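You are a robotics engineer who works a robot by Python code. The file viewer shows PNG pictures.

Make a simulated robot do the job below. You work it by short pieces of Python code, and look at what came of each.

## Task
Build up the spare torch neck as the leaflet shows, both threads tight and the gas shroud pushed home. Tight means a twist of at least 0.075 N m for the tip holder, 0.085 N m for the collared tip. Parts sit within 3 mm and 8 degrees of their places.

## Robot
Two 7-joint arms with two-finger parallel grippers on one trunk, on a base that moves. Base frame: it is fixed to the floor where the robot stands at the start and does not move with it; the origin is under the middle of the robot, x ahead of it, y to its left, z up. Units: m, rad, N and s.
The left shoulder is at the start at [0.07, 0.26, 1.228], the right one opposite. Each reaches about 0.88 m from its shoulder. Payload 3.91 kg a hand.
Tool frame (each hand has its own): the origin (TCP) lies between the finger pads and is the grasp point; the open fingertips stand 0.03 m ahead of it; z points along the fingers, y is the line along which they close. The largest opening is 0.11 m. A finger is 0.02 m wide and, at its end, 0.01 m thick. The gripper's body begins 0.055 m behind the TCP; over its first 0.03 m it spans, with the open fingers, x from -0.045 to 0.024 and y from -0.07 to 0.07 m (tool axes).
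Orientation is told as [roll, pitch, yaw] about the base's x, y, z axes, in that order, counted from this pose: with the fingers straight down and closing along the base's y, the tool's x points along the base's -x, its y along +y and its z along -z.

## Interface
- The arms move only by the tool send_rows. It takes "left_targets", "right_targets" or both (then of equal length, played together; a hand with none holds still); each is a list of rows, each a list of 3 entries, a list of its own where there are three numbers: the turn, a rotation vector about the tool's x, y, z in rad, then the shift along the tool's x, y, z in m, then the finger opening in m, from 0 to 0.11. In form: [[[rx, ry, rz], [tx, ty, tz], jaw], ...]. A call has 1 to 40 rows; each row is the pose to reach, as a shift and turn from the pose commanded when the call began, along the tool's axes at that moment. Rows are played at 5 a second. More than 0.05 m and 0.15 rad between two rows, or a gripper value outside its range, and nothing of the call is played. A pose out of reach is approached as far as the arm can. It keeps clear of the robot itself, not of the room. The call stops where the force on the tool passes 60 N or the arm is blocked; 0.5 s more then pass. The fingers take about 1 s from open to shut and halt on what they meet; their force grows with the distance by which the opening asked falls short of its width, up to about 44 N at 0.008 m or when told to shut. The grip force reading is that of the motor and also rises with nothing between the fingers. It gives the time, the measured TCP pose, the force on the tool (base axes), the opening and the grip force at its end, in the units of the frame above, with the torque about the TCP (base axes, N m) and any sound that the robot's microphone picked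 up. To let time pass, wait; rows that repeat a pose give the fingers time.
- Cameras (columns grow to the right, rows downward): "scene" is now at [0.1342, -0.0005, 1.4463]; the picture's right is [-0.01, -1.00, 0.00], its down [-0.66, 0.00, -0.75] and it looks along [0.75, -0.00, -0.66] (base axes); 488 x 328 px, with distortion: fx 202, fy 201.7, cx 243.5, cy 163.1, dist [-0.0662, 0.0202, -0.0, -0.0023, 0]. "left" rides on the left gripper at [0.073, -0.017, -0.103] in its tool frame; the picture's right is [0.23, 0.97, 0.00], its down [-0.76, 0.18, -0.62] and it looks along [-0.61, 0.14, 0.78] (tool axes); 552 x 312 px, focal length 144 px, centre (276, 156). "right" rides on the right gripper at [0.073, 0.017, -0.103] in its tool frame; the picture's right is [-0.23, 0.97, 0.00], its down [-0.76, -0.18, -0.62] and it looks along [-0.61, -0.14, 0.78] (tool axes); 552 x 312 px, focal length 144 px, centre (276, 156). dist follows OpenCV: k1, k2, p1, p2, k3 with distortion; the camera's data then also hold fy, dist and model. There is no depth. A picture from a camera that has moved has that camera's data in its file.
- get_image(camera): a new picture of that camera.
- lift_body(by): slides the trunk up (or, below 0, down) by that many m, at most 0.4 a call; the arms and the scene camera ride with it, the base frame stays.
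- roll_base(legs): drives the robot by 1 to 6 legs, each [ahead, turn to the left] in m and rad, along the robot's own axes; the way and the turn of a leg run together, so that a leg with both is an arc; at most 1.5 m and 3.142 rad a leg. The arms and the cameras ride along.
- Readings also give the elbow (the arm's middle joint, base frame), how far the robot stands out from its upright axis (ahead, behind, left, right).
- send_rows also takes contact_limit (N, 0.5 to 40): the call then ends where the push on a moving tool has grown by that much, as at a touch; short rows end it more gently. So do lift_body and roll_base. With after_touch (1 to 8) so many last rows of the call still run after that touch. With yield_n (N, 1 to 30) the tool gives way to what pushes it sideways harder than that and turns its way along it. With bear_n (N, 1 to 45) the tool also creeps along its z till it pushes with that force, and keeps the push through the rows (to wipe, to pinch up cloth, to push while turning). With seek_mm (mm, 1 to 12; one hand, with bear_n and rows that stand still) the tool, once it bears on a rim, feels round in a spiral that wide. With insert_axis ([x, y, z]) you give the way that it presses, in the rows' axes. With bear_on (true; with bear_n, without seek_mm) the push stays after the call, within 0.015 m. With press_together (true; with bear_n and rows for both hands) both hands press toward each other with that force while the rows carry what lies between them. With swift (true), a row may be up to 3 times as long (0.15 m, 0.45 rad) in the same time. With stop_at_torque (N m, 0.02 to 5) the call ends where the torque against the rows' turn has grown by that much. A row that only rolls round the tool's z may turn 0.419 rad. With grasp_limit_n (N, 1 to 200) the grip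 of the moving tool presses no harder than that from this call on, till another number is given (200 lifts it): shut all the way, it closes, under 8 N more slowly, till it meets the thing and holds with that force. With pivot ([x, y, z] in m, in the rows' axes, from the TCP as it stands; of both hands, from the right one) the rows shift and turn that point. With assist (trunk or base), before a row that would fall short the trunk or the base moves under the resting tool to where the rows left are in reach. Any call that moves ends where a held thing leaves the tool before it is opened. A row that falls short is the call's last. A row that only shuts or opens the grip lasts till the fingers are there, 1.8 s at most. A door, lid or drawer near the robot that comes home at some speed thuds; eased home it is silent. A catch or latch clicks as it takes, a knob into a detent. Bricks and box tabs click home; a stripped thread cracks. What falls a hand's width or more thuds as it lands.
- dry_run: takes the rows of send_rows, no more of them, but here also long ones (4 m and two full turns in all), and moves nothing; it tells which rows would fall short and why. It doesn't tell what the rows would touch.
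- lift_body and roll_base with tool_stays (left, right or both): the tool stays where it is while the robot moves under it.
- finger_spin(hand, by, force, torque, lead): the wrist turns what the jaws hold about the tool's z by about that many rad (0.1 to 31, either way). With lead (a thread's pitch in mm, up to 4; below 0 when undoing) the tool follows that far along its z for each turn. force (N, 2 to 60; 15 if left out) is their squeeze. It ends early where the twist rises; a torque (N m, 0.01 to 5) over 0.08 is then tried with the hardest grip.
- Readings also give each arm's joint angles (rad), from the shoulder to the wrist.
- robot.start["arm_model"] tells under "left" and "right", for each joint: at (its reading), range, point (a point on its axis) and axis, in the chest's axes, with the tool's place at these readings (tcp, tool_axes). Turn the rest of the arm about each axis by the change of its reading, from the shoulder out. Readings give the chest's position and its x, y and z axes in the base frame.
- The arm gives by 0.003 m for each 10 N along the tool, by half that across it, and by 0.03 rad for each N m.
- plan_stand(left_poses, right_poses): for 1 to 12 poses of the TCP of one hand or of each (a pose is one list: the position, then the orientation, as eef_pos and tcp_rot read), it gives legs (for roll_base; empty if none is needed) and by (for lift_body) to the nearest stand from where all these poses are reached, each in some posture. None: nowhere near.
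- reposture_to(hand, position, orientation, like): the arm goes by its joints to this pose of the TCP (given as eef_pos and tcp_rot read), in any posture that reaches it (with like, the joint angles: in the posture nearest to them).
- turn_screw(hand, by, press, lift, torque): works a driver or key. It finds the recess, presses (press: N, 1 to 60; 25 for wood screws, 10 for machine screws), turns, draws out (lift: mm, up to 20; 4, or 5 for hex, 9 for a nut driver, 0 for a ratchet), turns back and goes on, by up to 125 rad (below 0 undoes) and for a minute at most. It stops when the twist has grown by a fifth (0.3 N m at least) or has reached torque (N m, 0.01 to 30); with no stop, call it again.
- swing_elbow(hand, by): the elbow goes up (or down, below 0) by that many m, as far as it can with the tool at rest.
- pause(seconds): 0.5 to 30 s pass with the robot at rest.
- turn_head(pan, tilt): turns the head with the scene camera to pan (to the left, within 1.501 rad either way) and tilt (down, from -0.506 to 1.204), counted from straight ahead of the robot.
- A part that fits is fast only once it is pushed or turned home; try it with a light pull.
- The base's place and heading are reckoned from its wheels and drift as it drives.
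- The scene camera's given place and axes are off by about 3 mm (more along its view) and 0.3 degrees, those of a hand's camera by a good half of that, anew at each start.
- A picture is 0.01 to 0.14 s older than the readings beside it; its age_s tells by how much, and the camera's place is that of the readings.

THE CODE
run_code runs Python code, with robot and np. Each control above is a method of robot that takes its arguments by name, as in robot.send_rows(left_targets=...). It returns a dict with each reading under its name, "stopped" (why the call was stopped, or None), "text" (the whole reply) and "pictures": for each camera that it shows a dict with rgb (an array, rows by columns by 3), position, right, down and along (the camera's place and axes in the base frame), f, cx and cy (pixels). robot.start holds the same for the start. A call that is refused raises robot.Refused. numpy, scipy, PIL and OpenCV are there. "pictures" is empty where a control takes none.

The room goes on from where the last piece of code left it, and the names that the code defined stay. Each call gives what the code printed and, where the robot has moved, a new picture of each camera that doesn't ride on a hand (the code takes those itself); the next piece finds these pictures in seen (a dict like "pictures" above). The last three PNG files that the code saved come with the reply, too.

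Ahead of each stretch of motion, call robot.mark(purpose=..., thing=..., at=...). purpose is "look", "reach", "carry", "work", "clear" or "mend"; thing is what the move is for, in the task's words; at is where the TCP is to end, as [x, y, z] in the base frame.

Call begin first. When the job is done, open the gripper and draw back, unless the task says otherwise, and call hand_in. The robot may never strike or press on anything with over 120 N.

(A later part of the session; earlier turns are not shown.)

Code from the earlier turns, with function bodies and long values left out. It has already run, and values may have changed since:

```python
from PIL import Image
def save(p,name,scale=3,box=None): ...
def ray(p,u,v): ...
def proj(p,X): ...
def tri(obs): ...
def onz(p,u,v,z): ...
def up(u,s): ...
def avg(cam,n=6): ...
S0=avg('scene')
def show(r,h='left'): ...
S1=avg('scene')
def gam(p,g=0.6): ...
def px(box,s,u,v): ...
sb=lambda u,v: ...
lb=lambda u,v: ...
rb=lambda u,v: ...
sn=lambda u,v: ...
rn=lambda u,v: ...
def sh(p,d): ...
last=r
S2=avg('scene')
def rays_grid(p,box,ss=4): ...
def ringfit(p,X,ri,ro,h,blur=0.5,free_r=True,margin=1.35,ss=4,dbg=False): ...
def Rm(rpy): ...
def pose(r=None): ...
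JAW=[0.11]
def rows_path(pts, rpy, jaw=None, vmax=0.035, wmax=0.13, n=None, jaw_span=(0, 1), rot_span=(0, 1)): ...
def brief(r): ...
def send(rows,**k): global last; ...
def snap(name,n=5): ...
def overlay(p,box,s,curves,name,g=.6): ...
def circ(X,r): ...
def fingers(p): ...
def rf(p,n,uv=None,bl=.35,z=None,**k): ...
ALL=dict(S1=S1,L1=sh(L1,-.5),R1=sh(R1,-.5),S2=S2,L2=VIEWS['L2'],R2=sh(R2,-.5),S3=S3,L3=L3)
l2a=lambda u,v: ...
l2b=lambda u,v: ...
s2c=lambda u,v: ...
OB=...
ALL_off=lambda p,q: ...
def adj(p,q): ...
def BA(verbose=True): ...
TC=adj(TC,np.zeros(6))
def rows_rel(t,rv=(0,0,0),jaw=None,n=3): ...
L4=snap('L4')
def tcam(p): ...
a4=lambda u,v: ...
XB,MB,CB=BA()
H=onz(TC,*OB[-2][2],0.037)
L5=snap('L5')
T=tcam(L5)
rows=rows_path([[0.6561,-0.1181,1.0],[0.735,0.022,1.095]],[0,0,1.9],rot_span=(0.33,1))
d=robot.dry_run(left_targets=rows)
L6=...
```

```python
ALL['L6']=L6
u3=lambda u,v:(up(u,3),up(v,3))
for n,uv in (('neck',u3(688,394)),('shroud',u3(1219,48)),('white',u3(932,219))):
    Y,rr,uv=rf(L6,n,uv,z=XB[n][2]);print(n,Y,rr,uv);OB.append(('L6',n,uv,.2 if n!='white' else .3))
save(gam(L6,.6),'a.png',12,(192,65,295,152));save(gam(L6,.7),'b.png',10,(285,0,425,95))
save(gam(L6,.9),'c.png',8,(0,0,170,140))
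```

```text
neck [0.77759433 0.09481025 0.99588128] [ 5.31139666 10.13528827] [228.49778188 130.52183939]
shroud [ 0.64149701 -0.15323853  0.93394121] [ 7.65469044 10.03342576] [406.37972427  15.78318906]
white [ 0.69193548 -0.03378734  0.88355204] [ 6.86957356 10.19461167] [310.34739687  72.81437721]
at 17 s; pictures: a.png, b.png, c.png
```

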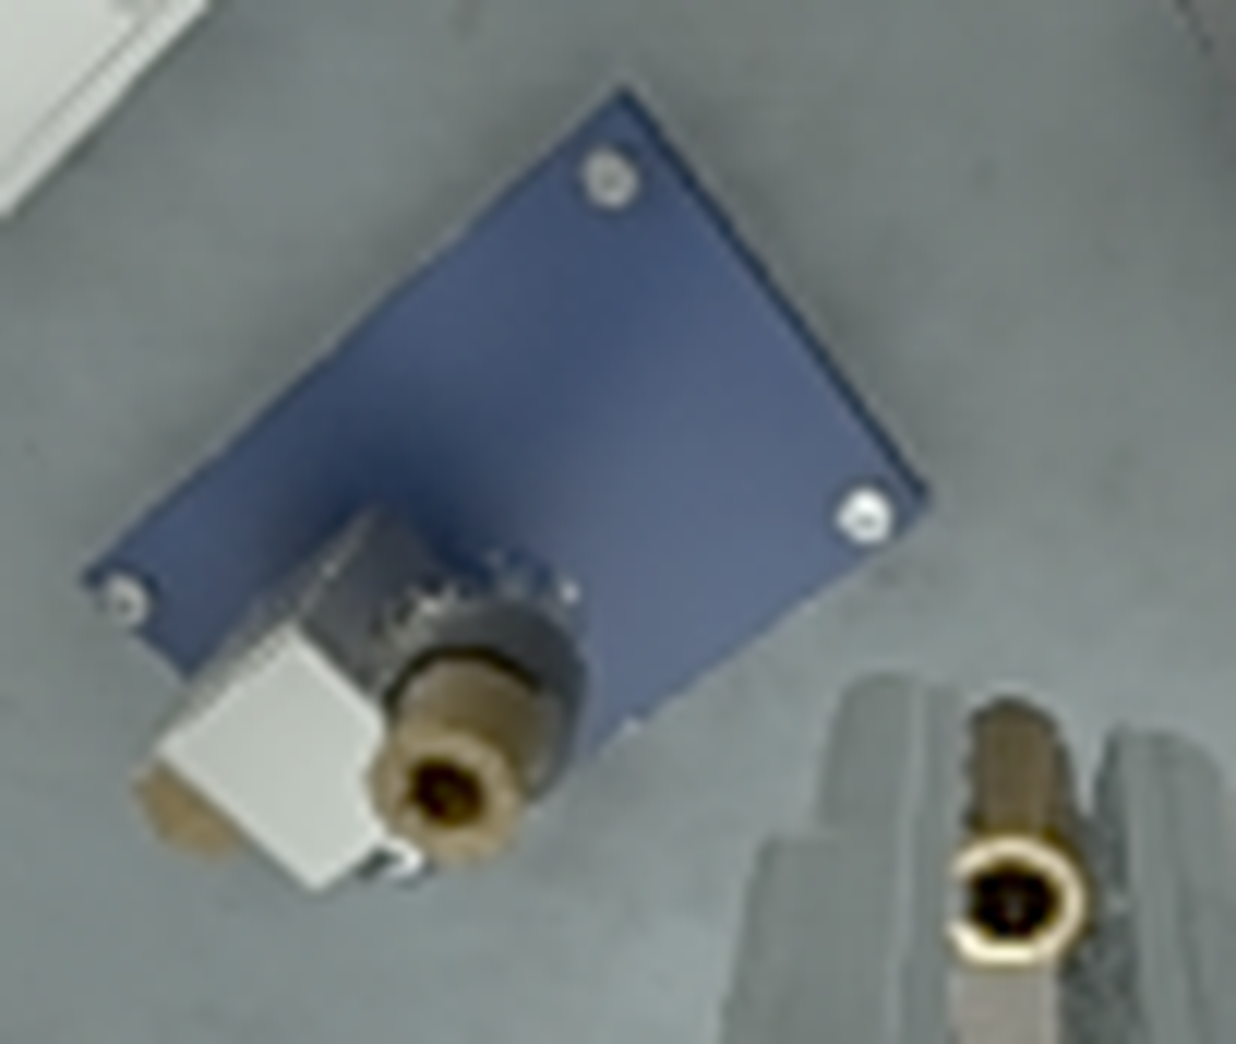

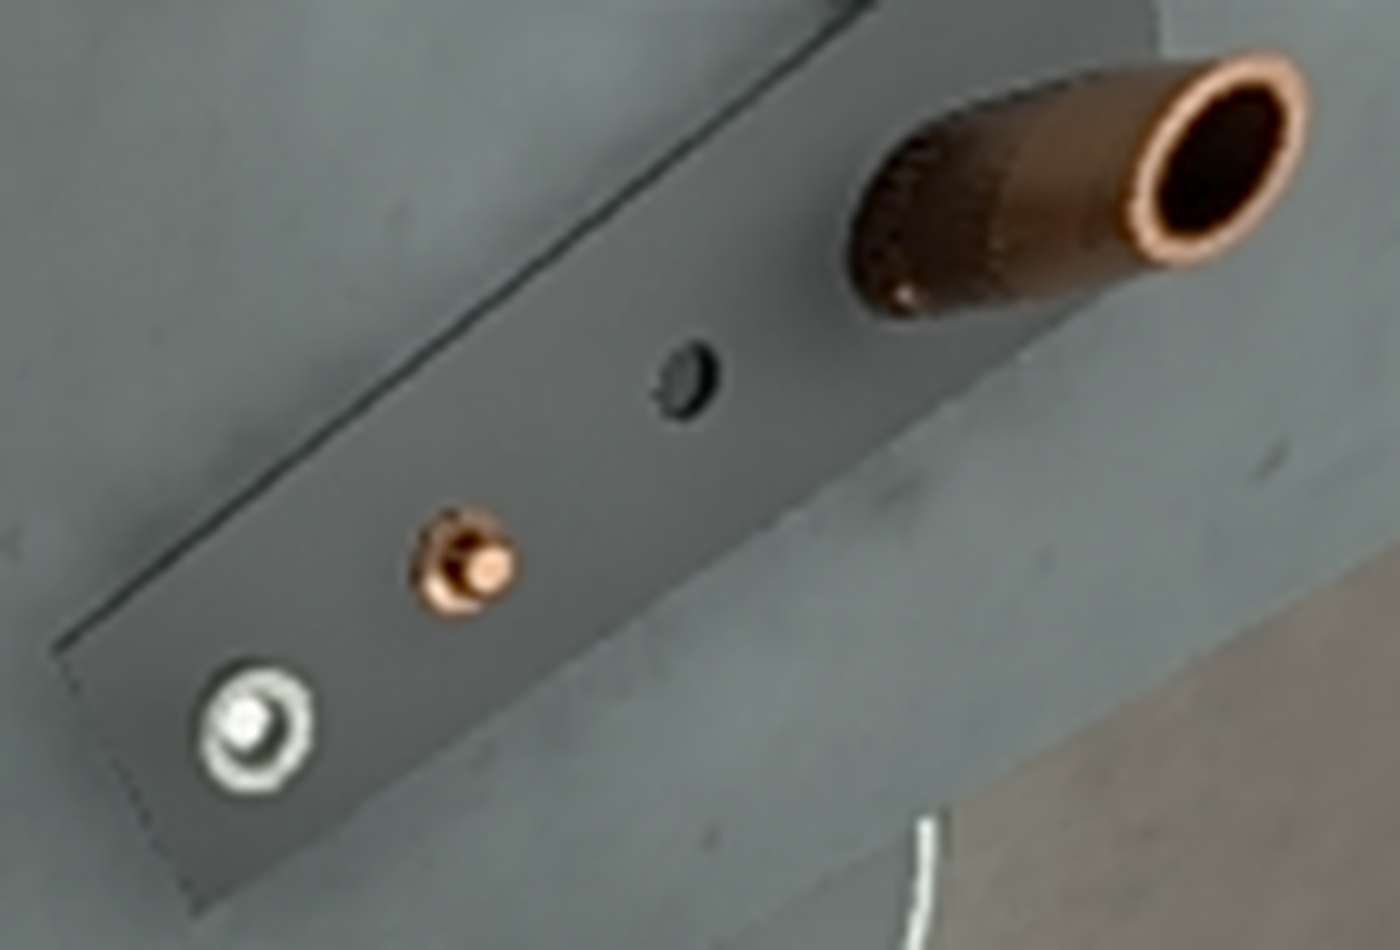

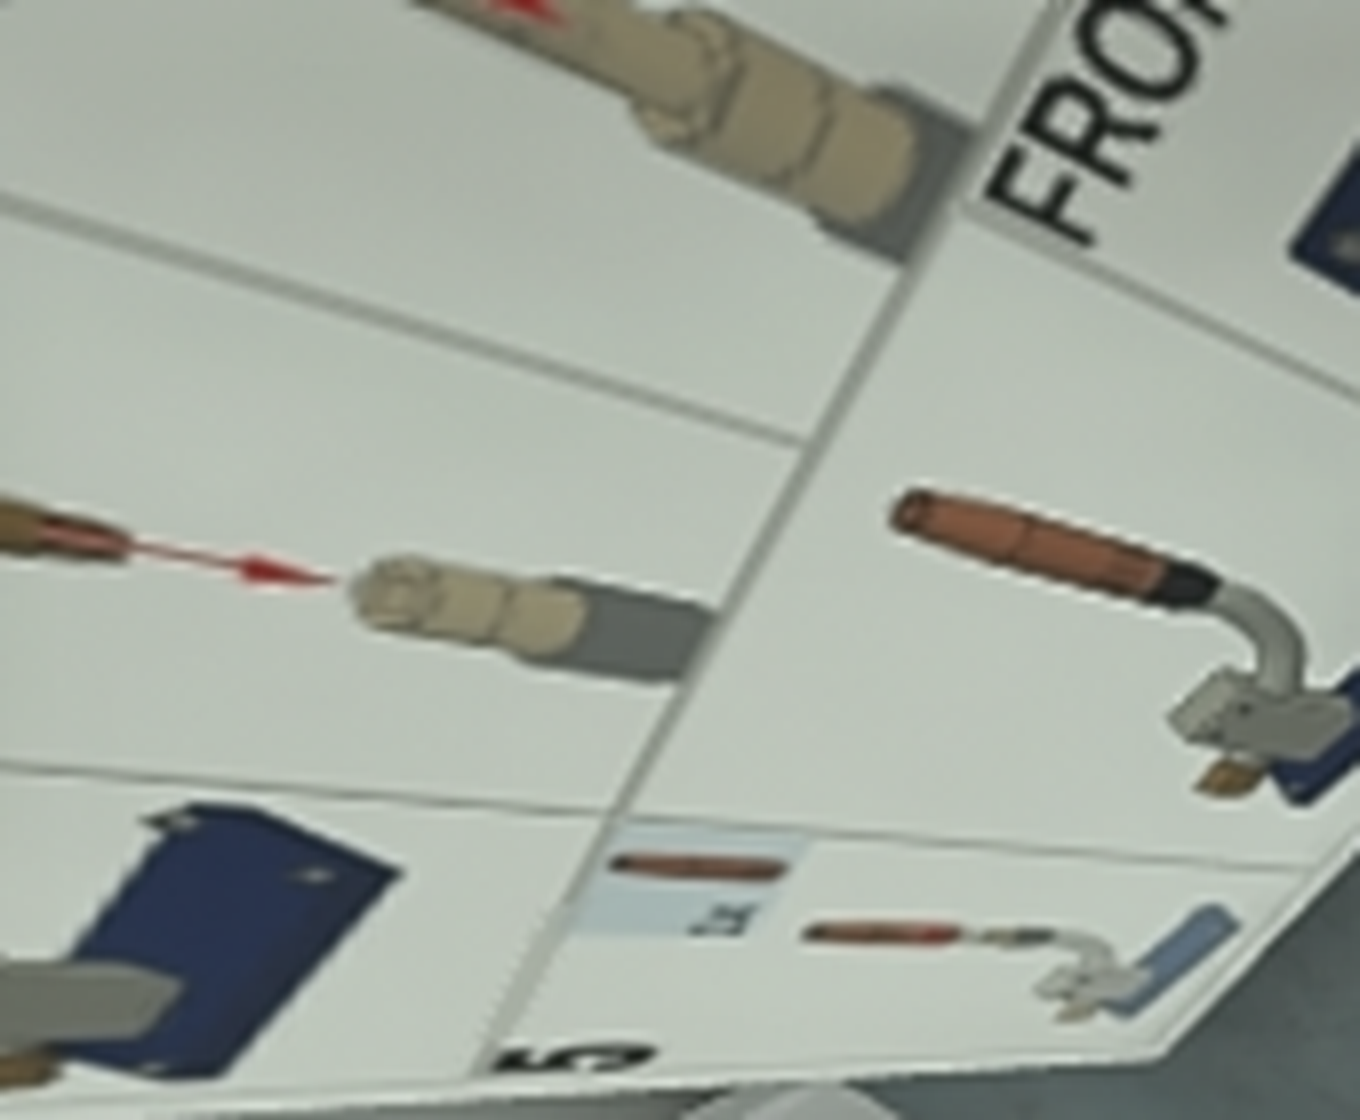

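```python
a6=lambda u,v:np.array(px((192,65),12,u,v));b6=lambda u,v:np.array(px((285,0),10,u,v))
OB+=[('L6','boltBR',a6(609,180),.25),('L6','boltFR',a6(865,517),.25),('L6','tip',b6(489,567),.25),('L6','rackBL',b6(52,655),.5),('L6','rackFL',b6(193,918),.5)]
XB,MB,CB=BA()
N=XB['neck']
def neckm(N): return [(circ(N,.005),(255,0,0)),(circ(N,.010),(255,0,0)),(circ(N-[0,0,.022],.010),(0,255,0)),(circ(N-[0,0,.022],.0125),(0,255,0)),(circ(N-[0,0,.044],.0125),(0,255,255))]
ims=[]
for v in('L6','L2','S2','S1','R1'):
    c=proj(CB[v],N-[0,0,.02])[0].astype(int);ims.append(overlay(CB[v],(c[0]-17,c[1]-17,c[0]+17,c[1]+17),14,neckm(N),None))
T=tcam(L6);Y,rr,uv=ringfit(T,[0,0,.0167],.004,.006,-.02,.35);print('holder top in tool',Y,rr,uv)
ims.append(overlay(T,(259,116,293,150),14,[(circ(Y,.006),(255,0,0)),(circ(Y+[0,0,.02],.006),(0,255,0)),(circ(Y+[0,0,.028],.004),(0,255,255))],None))
Image.fromarray(np.vstack([np.hstack(ims[:3]),np.hstack(ims[3:])])).save('a.png')
```

```text
boltBR [0.7992 0.0527 0.865 ] [0.9 0.8 2.1]
boltFL [0.7812 0.2007 0.8668] [1.4 1.6 2.5]
boltFR [0.7323 0.0799 0.8654] [0.8 0.8 2. ]
holder [ 0.6582 -0.1162  0.8868] [0.6 0.6 1.6]
neck [0.7779 0.0945 0.9978] [0.8 0.9 1.5]
rackBL [ 0.73   -0.0213  0.864 ] [0.9 0.8 2.1]
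rackBR [ 0.6564 -0.1967  0.8671] [1.5 1.1 5. ]
rackFL [0.6749 0.0017 0.8616] [0.8 0.8 2.3]
rackFR [ 0.6022 -0.1739  0.8648] [0.7 0.8 2.1]
shroud [ 0.642  -0.1522  0.935 ] [0.6 0.6 1.5]
tip [ 0.6758 -0.0747  0.8886] [0.6 0.6 1.7]
white [ 0.6925 -0.033   0.8848] [0.6 0.6 1.7]
{'S': array([ 0.7, -0. , -0.9, -3.2,  1.8,  0.6]), 'L': array([ 0.1,  0.6, -0.4, -0.3, -0.8, -0. ]), 'R': array([-0.2,  0.4,  3.6, -4.1, -1.1, -0.7])} drift [-0.13157135  0.0137068  -0.09574014] cost 18.812851245079983 74
[]
S1 [-0.   0.1  0.2 -0.1  0.3 -0.1]
L1 [-0.   0.  -0.6  0.1 -0.4  0.3]
R1 [ 0.2 -0.   0.4 -0.9 -0.1 -0.6]
S2 [ 0.1 -0.  -0.2 -0.3  0.   0.3]
L2 [-0.3  0.4  0.4  0.1 -0.  -0.5]
R2 [-0.2  0.2  0.1 -0.2 -0.2  0.3]
S3 [ 0.  -0.1 -0.1  0.1 -0.1 -0.2]
L3 [ 1.1 -0.4 -0.   0.1  0.3  0.2]
L4 [-0.2  0.4 -0.2 -0.4  0.1  0. ]
L6 [-0.4 -0.1  0.3 -0.1 -0.3 -0.1]
holder top in tool [-0.00093627  0.00041354  0.0167    ] [4.29840531 5.74139653] [275.76176406 139.69464987]
at 17 s; pictures: a.png
```

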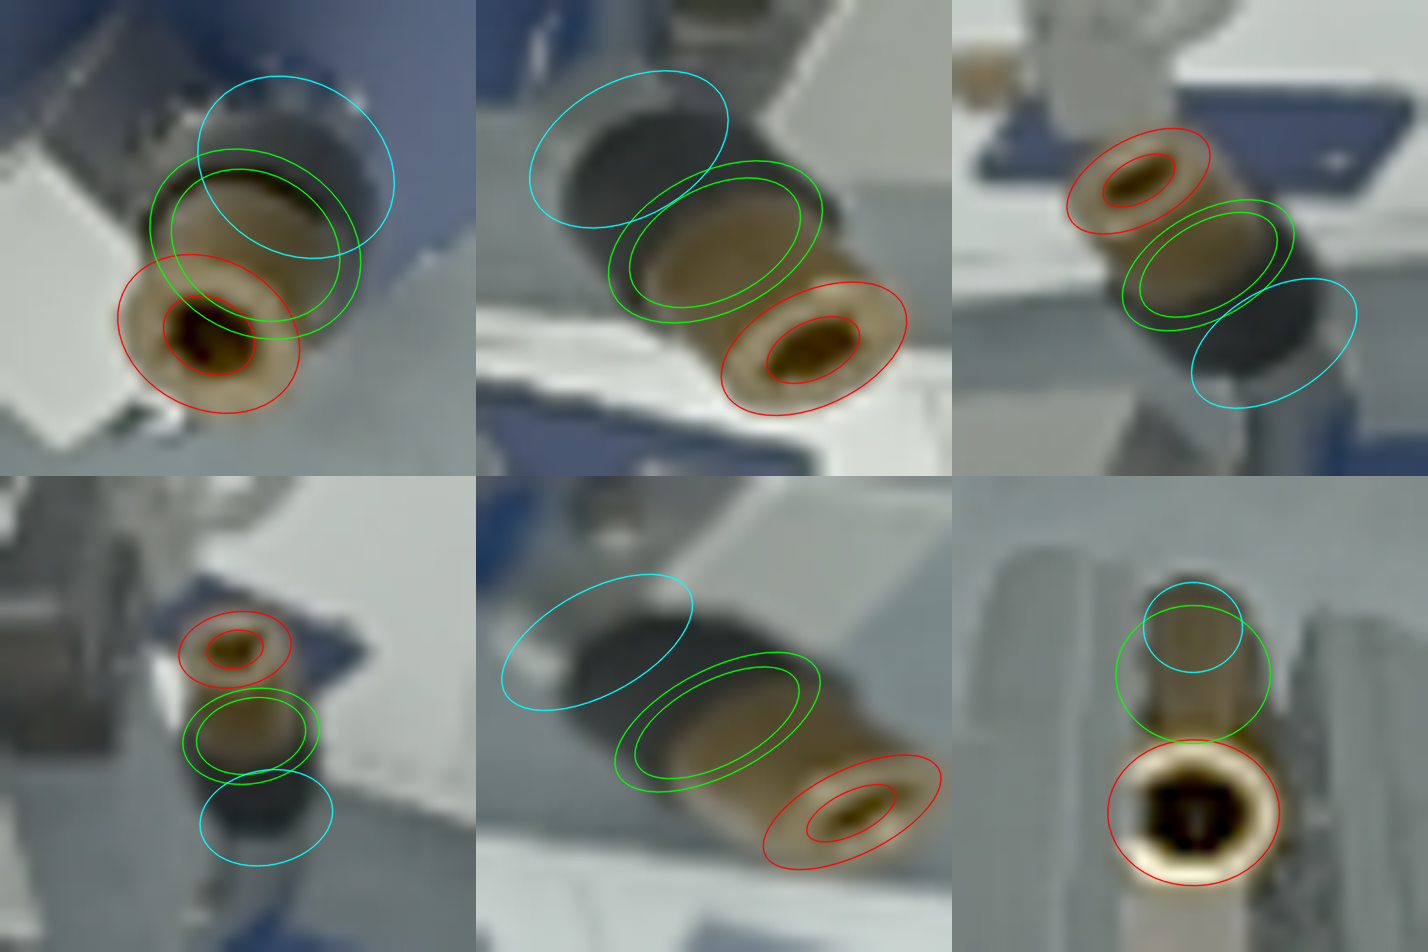

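```python
rows=rows_path([[0.7775,0.0945,1.070]],[0,0,3.0])
d=robot.dry_run(left_targets=rows);print(len(rows),d['text'])
if 'every row' in d['text']:
    send(rows)
    L7=snap('L7');S7=avg('scene');print(L7['R'].T@(L7['position']-L7['tcp']))
    save(gam(L7,.6),'l.png',3);save(gam(S7,.7),'s.png',10,(30,140,150,265))
    overlay(L7,(245,90,305,155),16,neckm(N),'a.png')
```

```text
11 every row is in reach
time_s: 19.8
left_eef_pos: [0.7794, 0.0941, 1.0687]
left_tcp_rot: [0.0, -0.004, 2.998]
left_force: [0.4, -0.2, -0.1]
left_moment: [0.0, 0.01, 0.0]
left_opening: 0.0109
left_finger_force: 26.1
left_joint angles: [2.576, 0.813, -2.183, 2.251, -1.306, 0.613, 0.108]
left_elbow: [0.7329, 0.3381, 1.3557]
left joints allow a turn about the tool's z of: [2.967, -2.793]
chest position: [0.277, 0.0005, 1.1294]
[ 0.07285957 -0.01736352 -0.10259226]
at 20 s; pictures: scene, l.png, s.png, a.png
```

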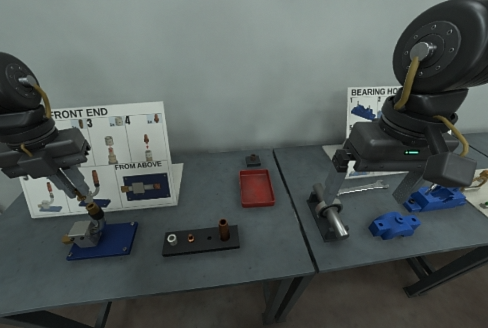

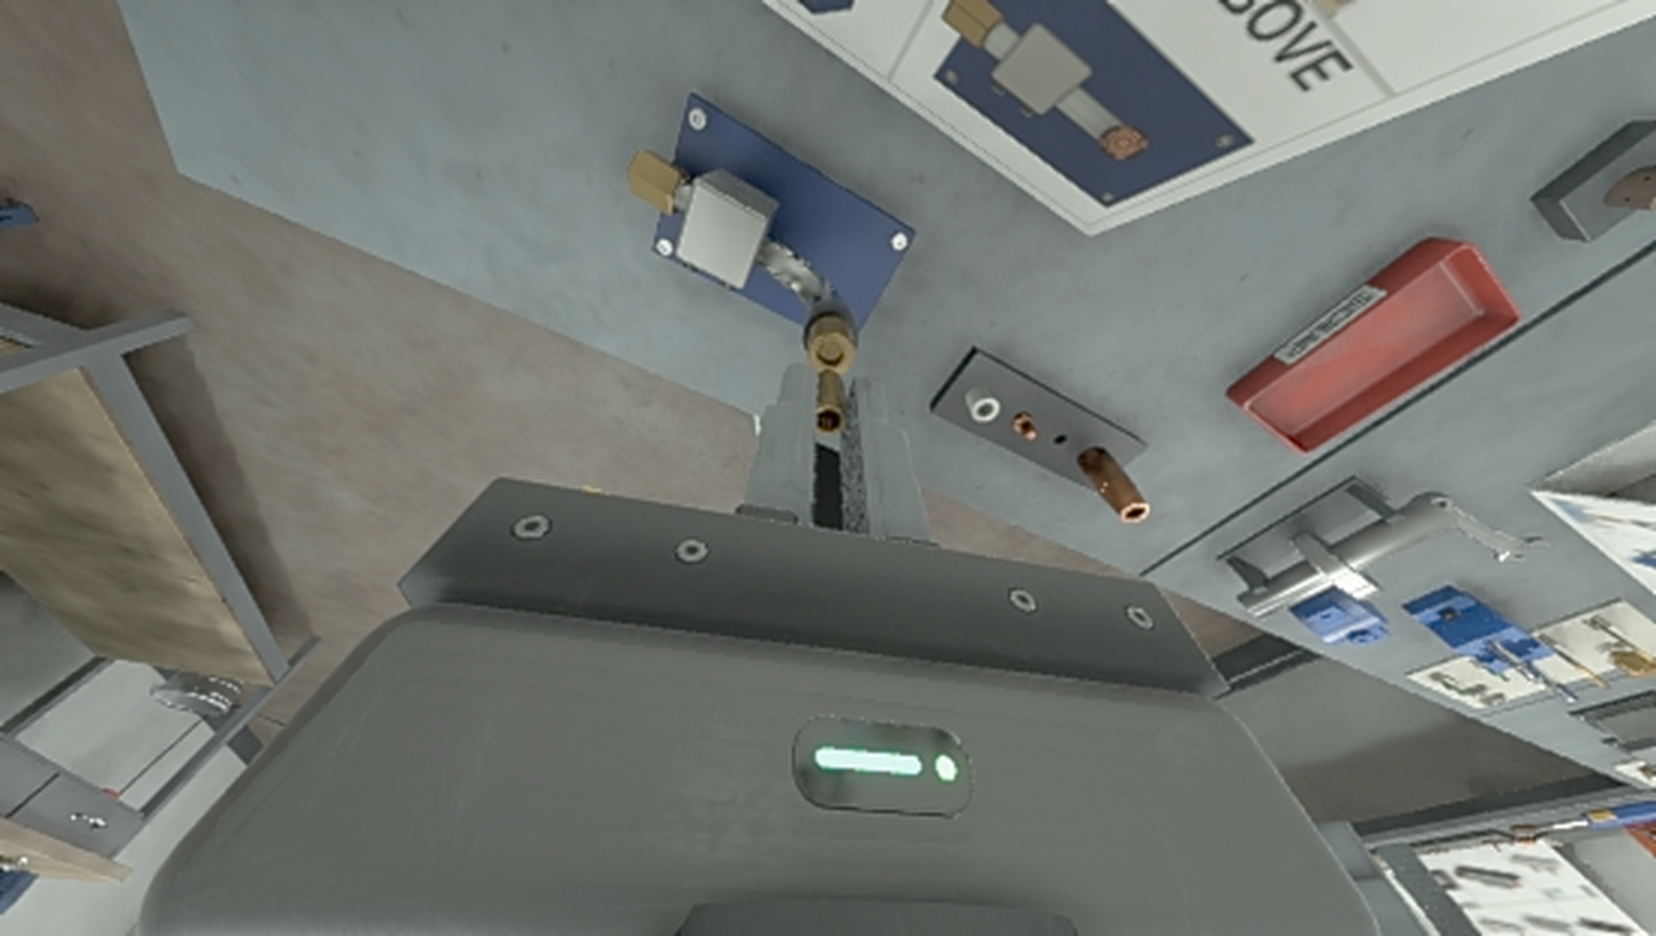

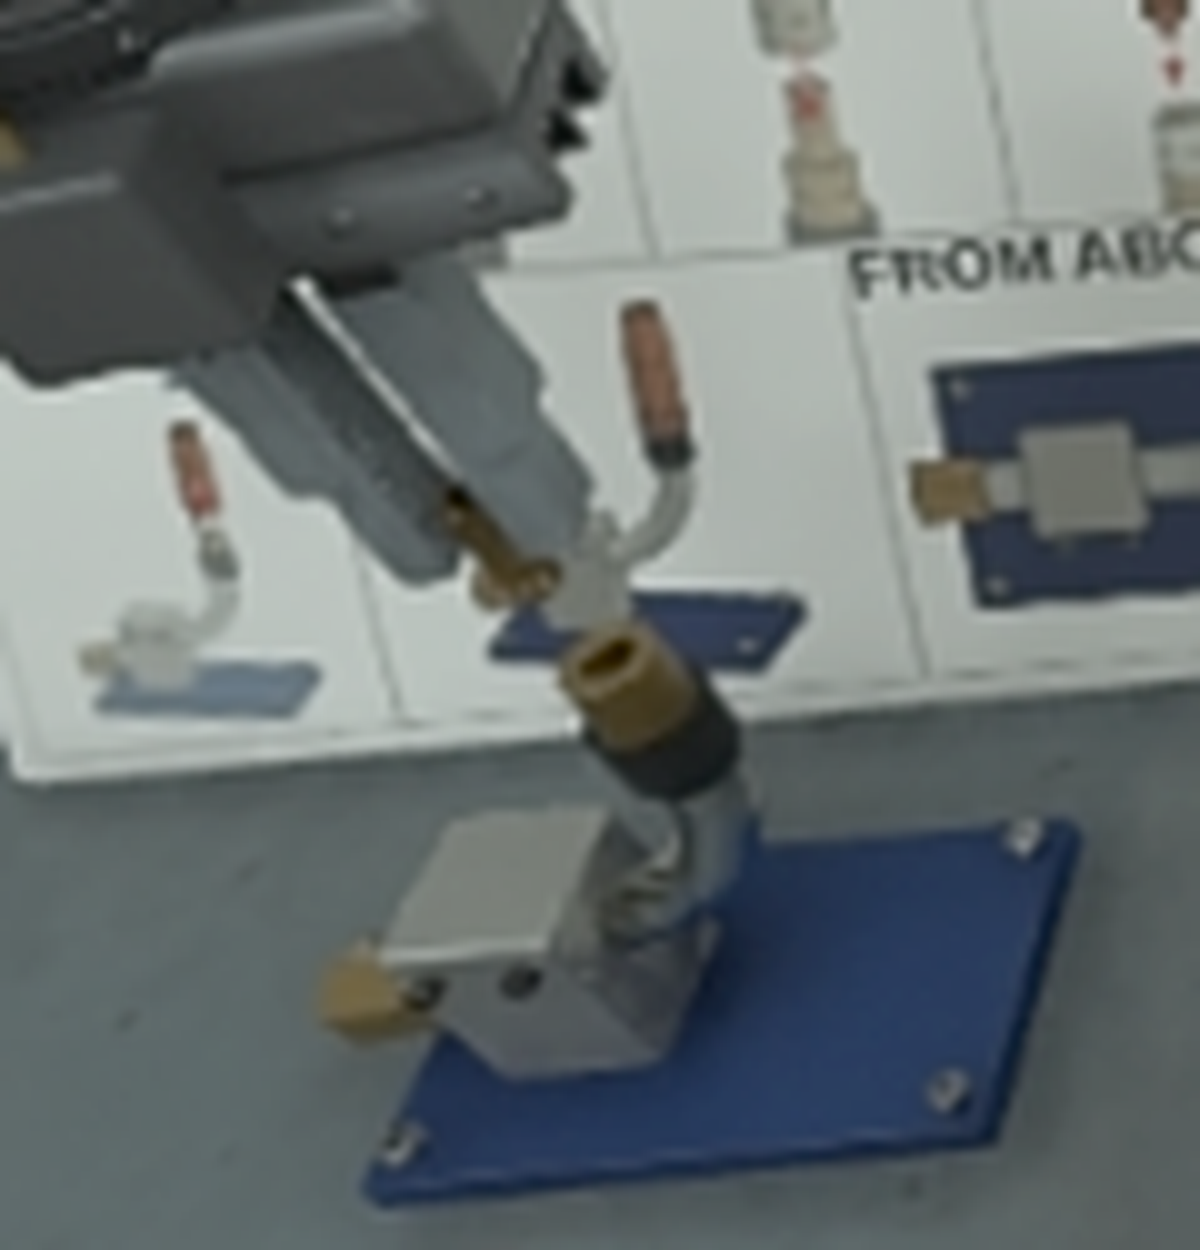

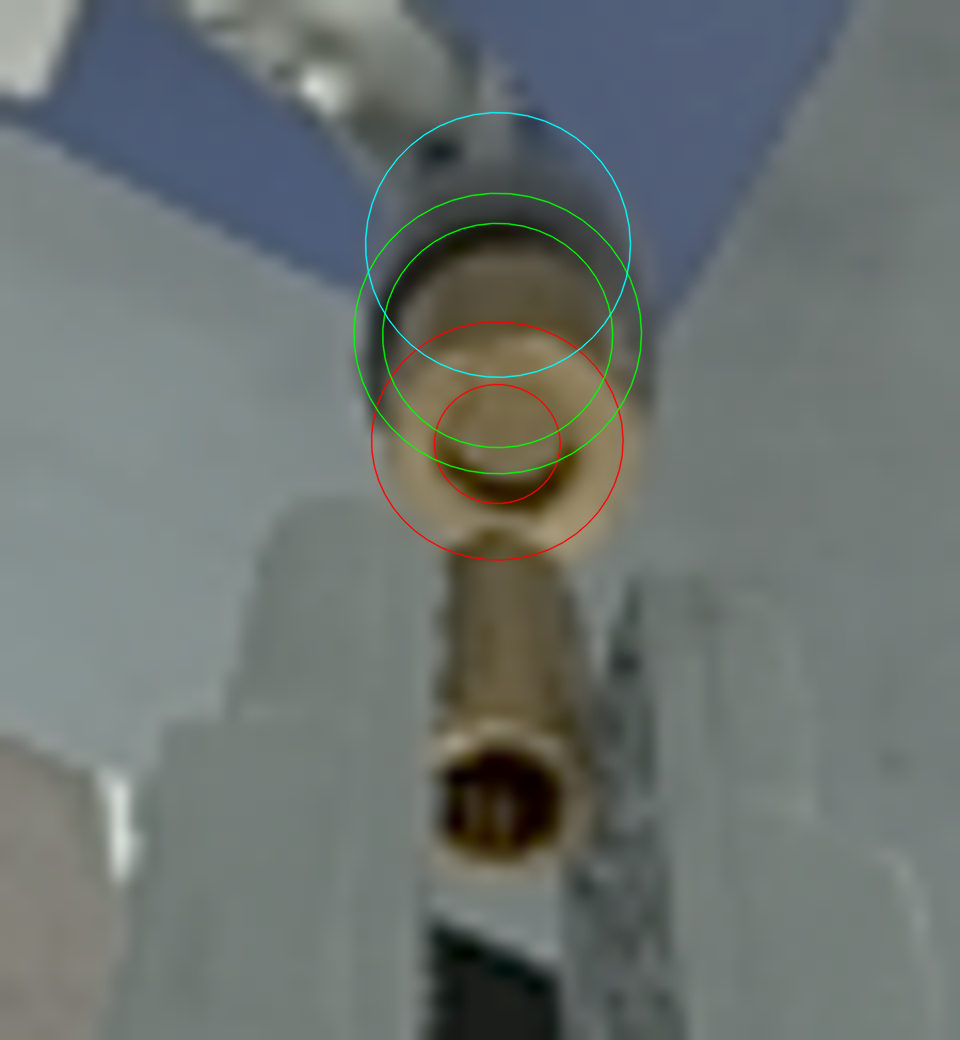

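```python
ALL['L7']=L7
uvn=np.array(px((245,90),16,508,450))
OB.append(('L7','neck',uvn,.25))
for n,uv in (('shroud',u3(1134,512)),('white',u3(985,408))):
    Y,rr,uv=rf(L7,n,uv,z=XB[n][2]);print(n,Y,rr,uv);OB.append(('L7',n,uv,.25))
def blob(p,uv,r=4):
    u,v=np.round(uv).astype(int);im=p['rgb'][v-r:v+r+1,u-r:u+r+1,0].astype(float);w=np.clip((im-im.max()*.45)/(im.max()*.2),0,1)
    from scipy.ndimage import center_of_mass,binary_fill_holes
    w=np.maximum(w,binary_fill_holes(w>.9));c=center_of_mass(w);return np.array([u-r+c[1],v-r+c[0]])
for n,uv in(('boltBR',u3(899,241)),('boltFL',u3(664,247))):
    print(uv,blob(L7,uv));OB.append(('L7',n,blob(L7,uv),.3))
XB,MB,CB=BA();N=XB['neck']
for z in(.069,.071,.073): print(onz(TC,*uvn,z))
T=tcam(L7);Y=onz(TC,*uvn,.071)
overlay(T,(259,100,293,150),22,[(circ(Y,.0056),(255,0,0)),(circ(Y,.010),(255,0,0)),(circ([-.0005,.0003,.016],.006),(0,255,0)),(circ([-.0005,.0003,.046],.004),(0,255,255))],'a.png');
```

```text
shroud [ 0.64167438 -0.15234425  0.93495129] [ 7.23185726 10.10855796] [377.83098458 170.56718523]
white [ 0.69251973 -0.03365645  0.88477562] [ 6.26744345 10.13517027] [327.97227322 136.21526452]
(299.3333333333333, 80.0) [299.36335032  80.11528538]
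(221.0, 82.0) [221.15873016  81.85958486]
boltBR [0.7986 0.0519 0.8665] [0.6 0.6 1.8]
boltFL [0.7822 0.201  0.8661] [0.8 0.9 1.9]
boltFR [0.7321 0.0794 0.8662] [0.7 0.6 1.8]
holder [ 0.6581 -0.1164  0.8873] [0.5 0.5 1.5]
neck [0.7776 0.0939 0.9984] [0.5 0.5 1.3]
rackBL [ 0.7298 -0.0216  0.8646] [0.8 0.7 2. ]
rackBR [ 0.6563 -0.1967  0.8675] [1.5 1.1 4.9]
rackFL [0.6748 0.0014 0.8623] [0.8 0.7 2.2]
rackFR [ 0.6022 -0.174   0.8653] [0.7 0.8 2. ]
shroud [ 0.6419 -0.1524  0.9354] [0.5 0.5 1.4]
tip [ 0.6757 -0.075   0.8892] [0.5 0.5 1.6]
white [ 0.6924 -0.0333  0.8853] [0.5 0.4 1.5]
{'S': array([ 0.9, -0.1, -0.6, -3.1,  1.8,  1.1]), 'L': array([ 0. ,  0.5, -0.6, -0.8, -0.7, -0.2]), 'R': array([-0. ,  0.4,  3.4, -4.6, -1.4, -0.6])} drift [-0.13724821  0.00034747 -0.2029489 ] cost 21.299547197018143 79
[]
S1 [-0.   0.1  0.2 -0.1  0.2 -0.1]
L1 [-0.1  0.1 -0.7  0.  -0.5  0.3]
R1 [ 0.3 -0.1  0.3 -1.  -0.2 -0.6]
S2 [ 0.1 -0.  -0.2 -0.3  0.   0.4]
L2 [-0.4  0.5  0.5 -0.  -0.3 -0.1]
R2 [-0.3  0.2  0.1 -0.2 -0.2  0.4]
S3 [ 0.  -0.1 -0.1  0.1 -0.  -0.1]
L3 [ 1.2 -0.4 -0.1  0.1  0.3  0.2]
L4 [-0.2  0.5 -0.2 -0.4  0.1  0. ]
L6 [-0.  -0.1  0.5  0.   0.   0.1]
L7 [-0.3 -0.4 -0.1  0.1  0.1 -0.6]
[-0.00109136  0.00123224  0.069     ]
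[-0.00195057  0.00144541  0.071     ]
[-0.00280977  0.00165857  0.073     ]
at 20 s; pictures: a.png
```

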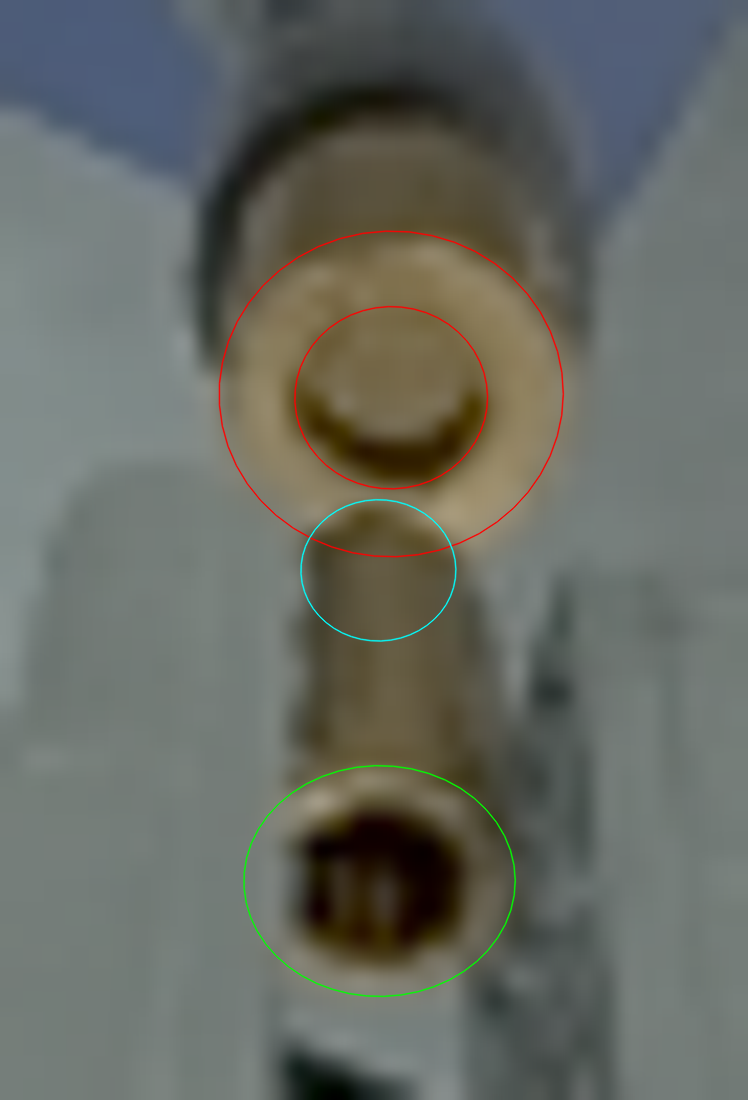

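```python
c=[-0.0012,0.001];rv=[0,0.003,0]
rows=[[rv,[c[0],c[1],z],0.0] for z in (0.005,0.010,0.015,0.019,0.022,0.024,0.026,0.028,0.030,0.032,0.034,0.036,0.038)]
send(rows,contact_limit=3)
L8=snap('L8');S8=avg('scene');T=tcam(L8)
print(L8['position']-L8['R']@TC['position'])
dz=last['left_eef_pos'][2]-N[2];print(dz)
overlay(T,(255,105,297,150),22,[(circ([-.0005,.0003,dz],.010),(255,0,0)),(circ([-.0005,.0003,.016],.006),(0,255,0))],'a.png');save(gam(S8,.7),'s.png',16,(60,175,120,230))
```

```text
time_s: 22.0
left_eef_pos: [0.7795, 0.0923, 1.0447]
left_tcp_rot: [0.0, -0.001, 2.994]
left_force: [0.6, 0.1, 1.0]
left_moment: [-0.01, 0.02, 0.02]
left_opening: 0.0109
left_finger_force: 25.8
left_joint angles: [2.519, 0.826, -2.183, 2.29, -1.279, 0.543, 0.143]
left_elbow: [0.7435, 0.3351, 1.341]
left joints allow a turn about the tool's z of: [3.142, -2.793]
chest position: [0.2767, 0.0003, 1.1293]
stopped in row 9 (left hand): the force on the tool changed by as much as was asked; the commanded pose now lies on the row's line, as far along as the tool got
[0.77667496 0.09240683 1.04317285]
0.046262800094732937
at 22 s; pictures: scene, a.png, s.png
```

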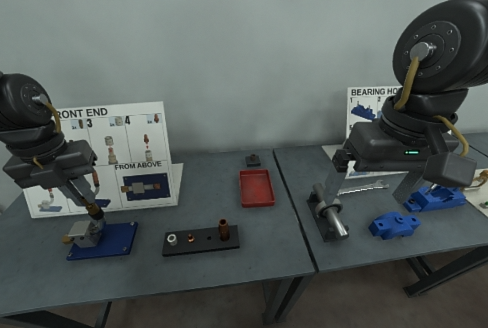

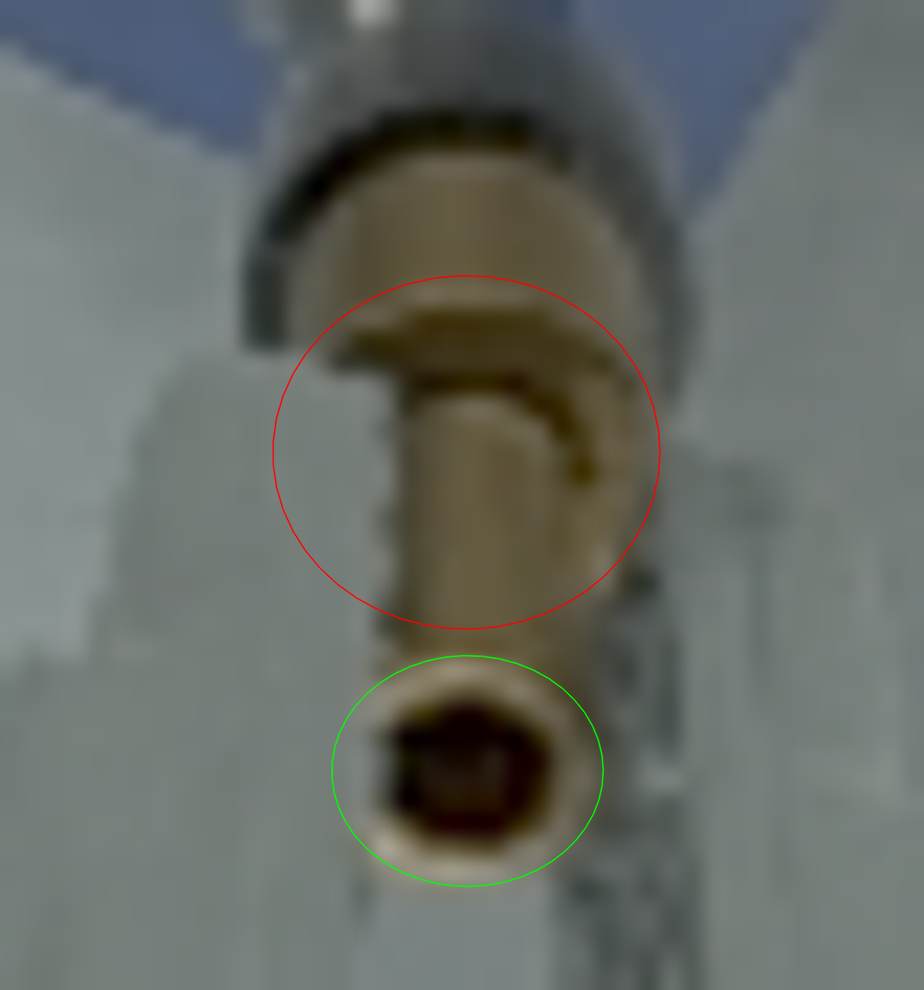

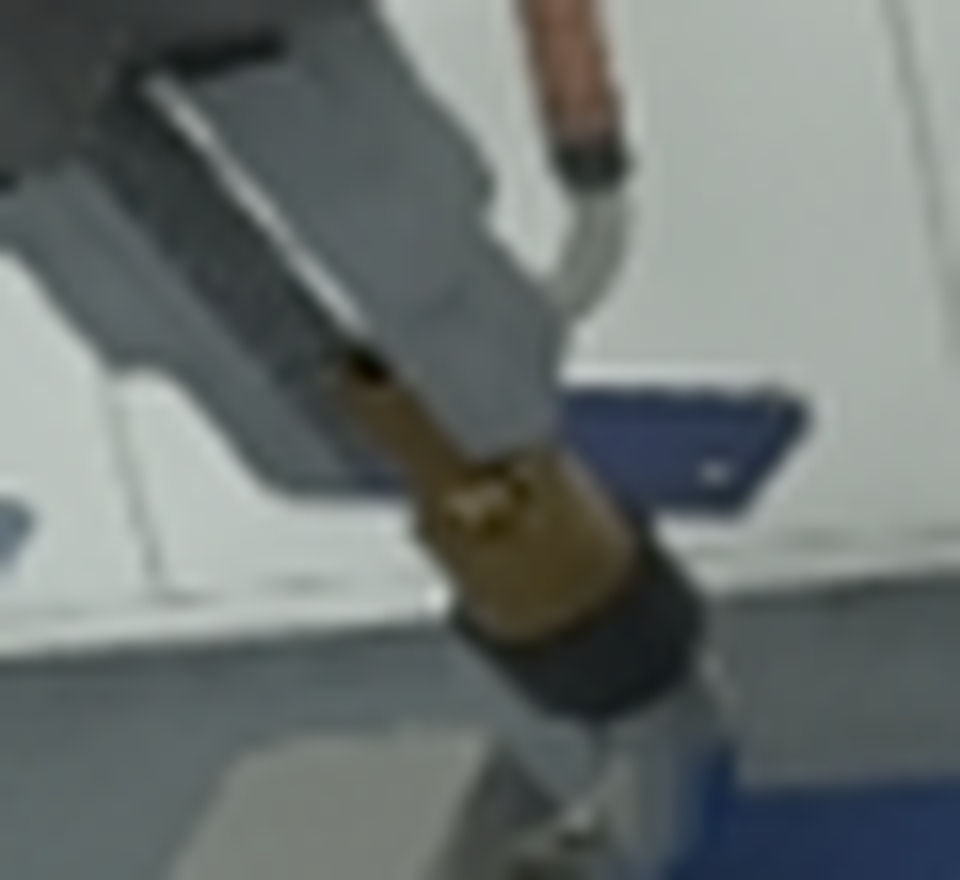

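```python
robot.mark(purpose='work',thing='tip holder',at=[0.778,0.093,1.040])
rows=[[[0,0,a],[0,0,0],0.0] for a in (0,0,0.1,0.3,0.55,0.8,1.05,1.3,1.5,1.5,1.5)]
send(rows,bear_n=5,stop_at_torque=0.15)
L9=snap('L9');S9=avg('scene');T=tcam(L9)
print(L9['position']-L9['R']@TC['position'])
def look(p,S,dz,extra=[]):
    T=tcam(p)
    a=overlay(T,(252,100,300,155),16,[(circ([-.0005,.0003,dz],.010),(255,0,0))]+extra,None)
    b=overlay(S,(62,172,117,227),16,[],None,.7)
    Image.fromarray(np.hstack([a,b])).save('a.png')
look(L9,S9,.045,[(circ([-.0005,.0003,.016],.006),(0,255,0))])
```

```text
time_s: 24.6
left_eef_pos: [0.7777, 0.0918, 1.0437]
left_tcp_rot: [-0.002, -0.001, 1.495]
left_force: [-4.4, -0.2, 1.9]
left_mean force: [-1.8, -1.0, 5.2]
left_moment: [-0.01, 0.0, 0.01]
left_opening: 0.0109
left_finger_force: 25.7
left_joint angles: [2.475, 0.843, -2.112, 2.293, -1.328, 0.539, -1.353]
left_elbow: [0.7522, 0.336, 1.3307]
left joints allow a turn about the tool's z of: [1.571, -4.363]
chest position: [0.277, -0.0009, 1.1272]
[0.77847503 0.09347296 1.04323886]
at 25 s; pictures: scene, a.png
```

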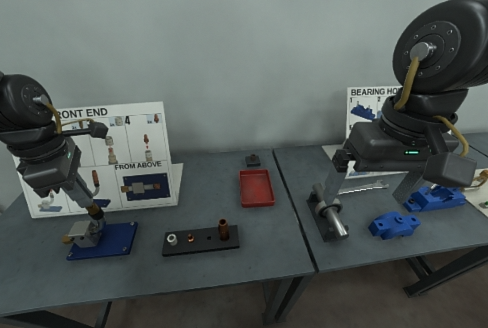

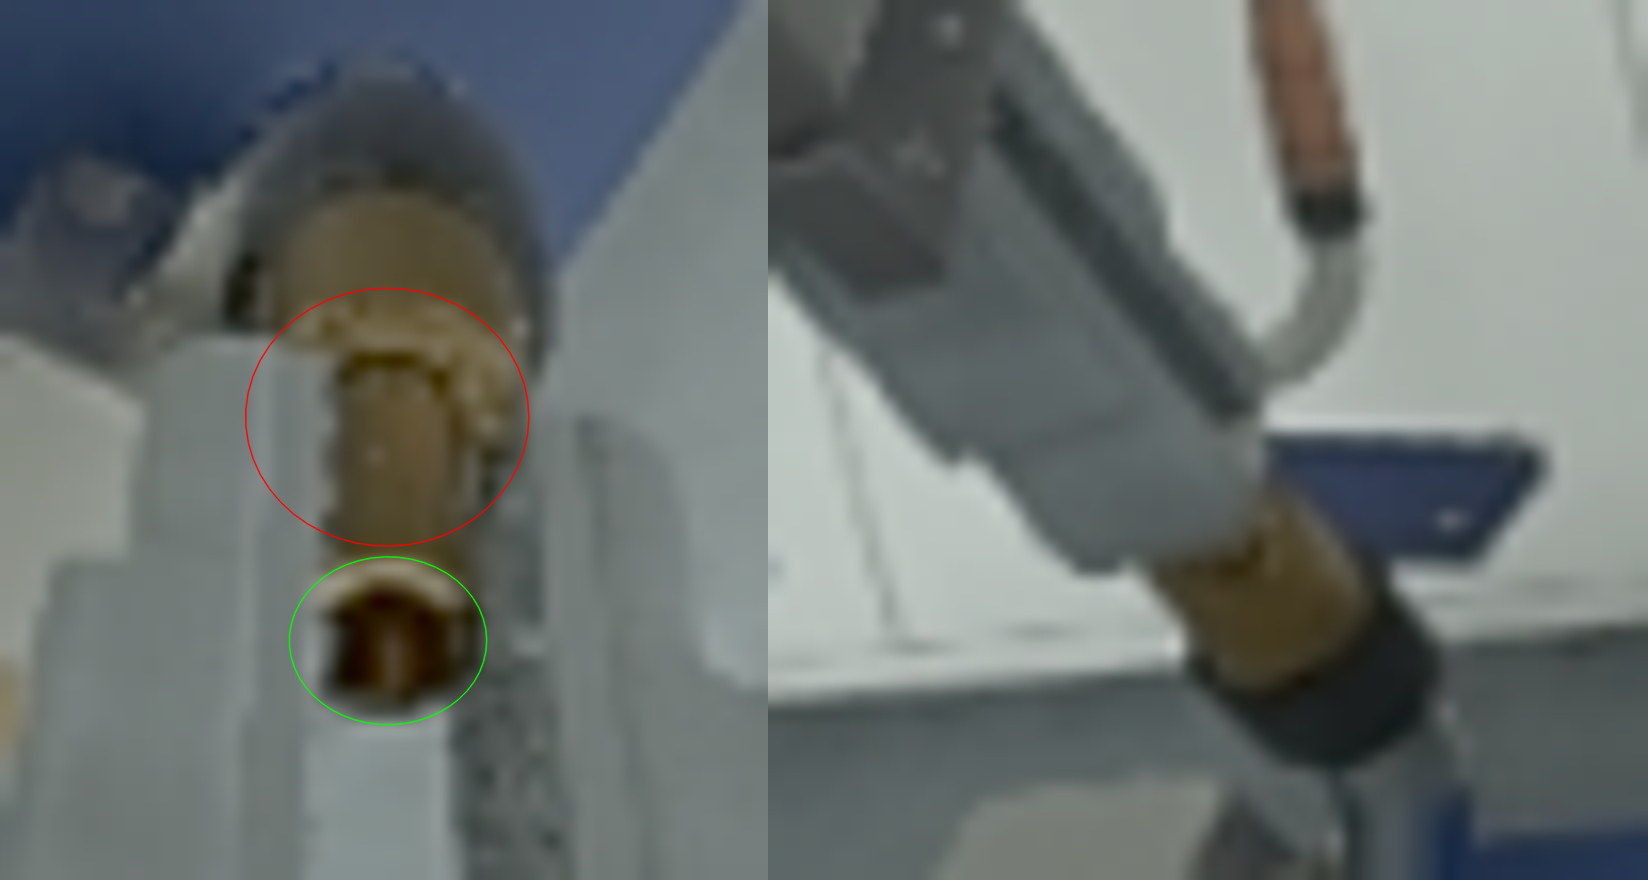

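```python
last=robot.finger_spin(hand='left',by=6.2,force=15,torque=0.12,lead=1.25);brief(last)
JAW[0]=last['left_opening']
L10=snap('L10');S10=avg('scene');print(L10['position']-L10['R']@TC['position'])
look(L10,S10,last['left_eef_pos'][2]-N[2],[(circ([-.0005,.0003,.016],.006),(0,255,0))])
```

```text
time_s: 40.8
left_eef_pos: [0.7773, 0.0932, 1.0427]
left_tcp_rot: [-0.001, 0.009, 1.577]
left_force: [0.8, 0.0, 0.4]
left_mean force: [0.02, 0.29, 0.08]
left_moment: [0.0, -0.03, 0.03]
left_opening: 0.0192
left_finger_force: 0.0
left_joint angles: [2.346, 0.892, -1.915, 2.3, -1.456, 0.531, -1.267]
left_elbow: [0.7676, 0.3361, 1.3047]
chest position: [0.2778, -0.0012, 1.1287]
fingers rolled: 6.196
strokes: 3
[0.77765748 0.09306308 1.04193193]
at 41 s; pictures: scene, a.png
```

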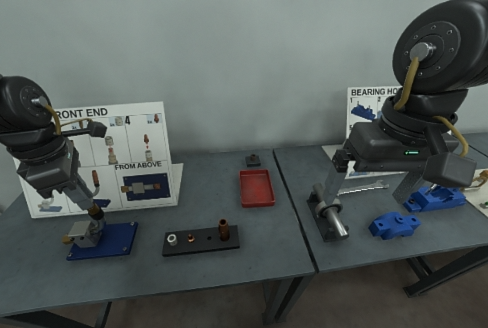

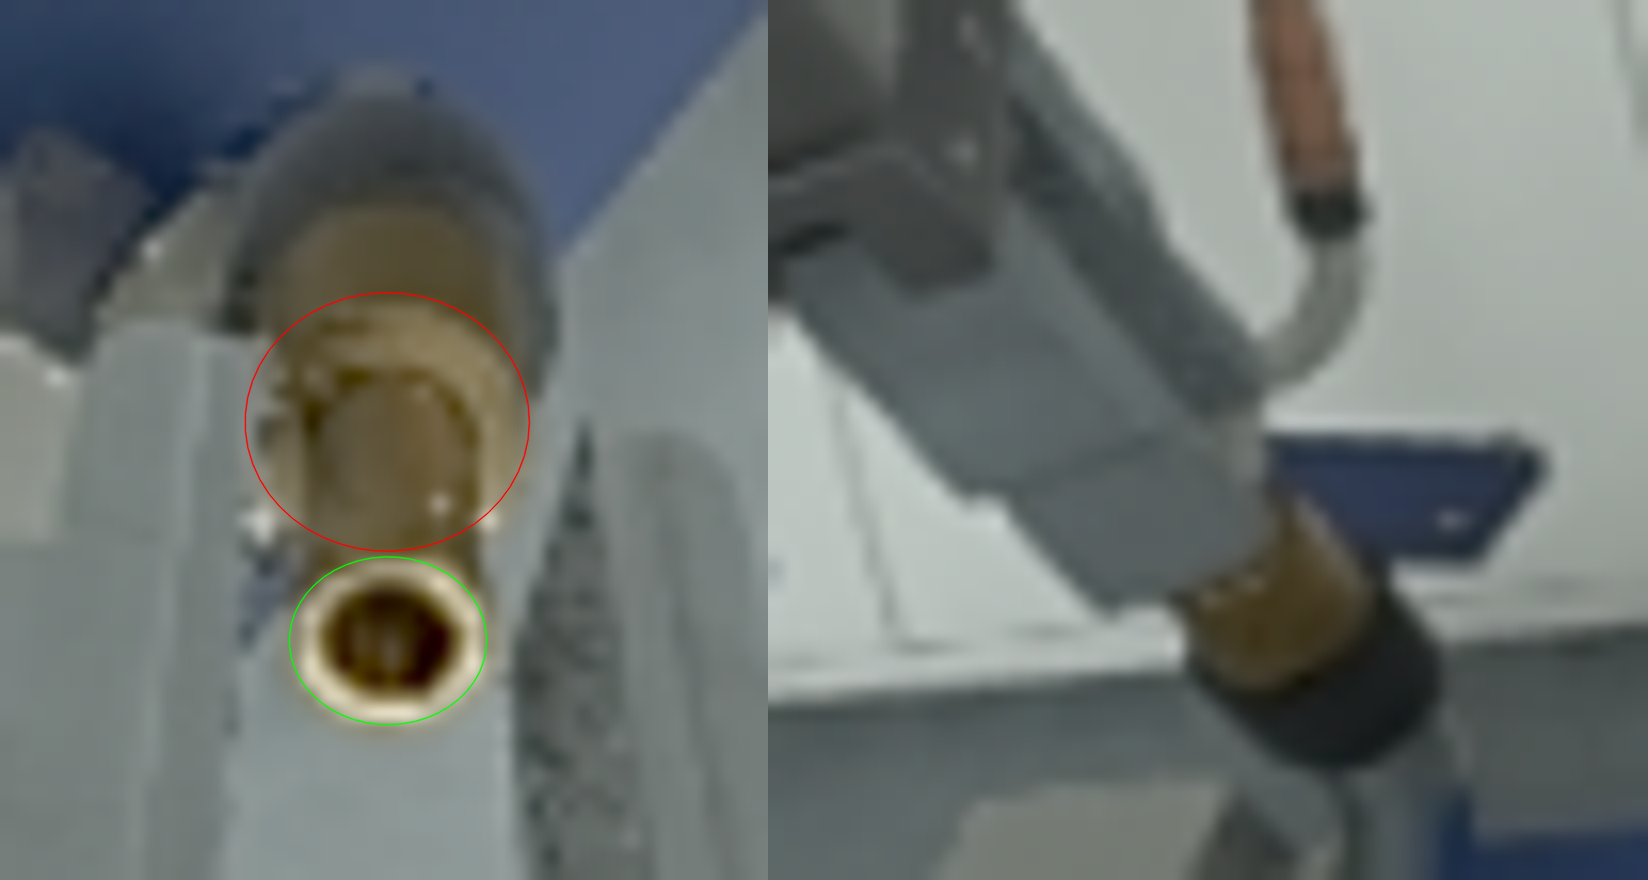

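```python
last=robot.finger_spin(hand='left',by=25,force=15,torque=0.12,lead=1.25);brief(last)
JAW[0]=last['left_opening']
L11=snap('L11');S11=avg('scene');print(L11['position']-L11['R']@TC['position'])
look(L11,S11,last['left_eef_pos'][2]-N[2],[(circ([-.0005,.0003,.016],.006),(0,255,0))])
```

```text
time_s: 91.8
left_eef_pos: [0.7775, 0.0935, 1.0358]
left_tcp_rot: [0.002, 0.005, 3.005]
left_force: [0.6, -0.5, 0.0]
left_mean force: [0.08, 0.0, -0.08]
left_moment: [0.02, -0.01, 0.02]
left_opening: 0.019
left_finger_force: 0.1
left_joint angles: [2.307, 0.895, -1.878, 2.311, -1.48, 0.513, 0.168]
left_elbow: [0.7716, 0.3356, 1.2954]
chest position: [0.2777, -0.0011, 1.1287]
fingers rolled: 17.366
strokes: 9
stopped: the twist at the wrist rose to the torque asked for
[0.77643249 0.09249805 1.03597169]
at 92 s; pictures: scene, a.png
```

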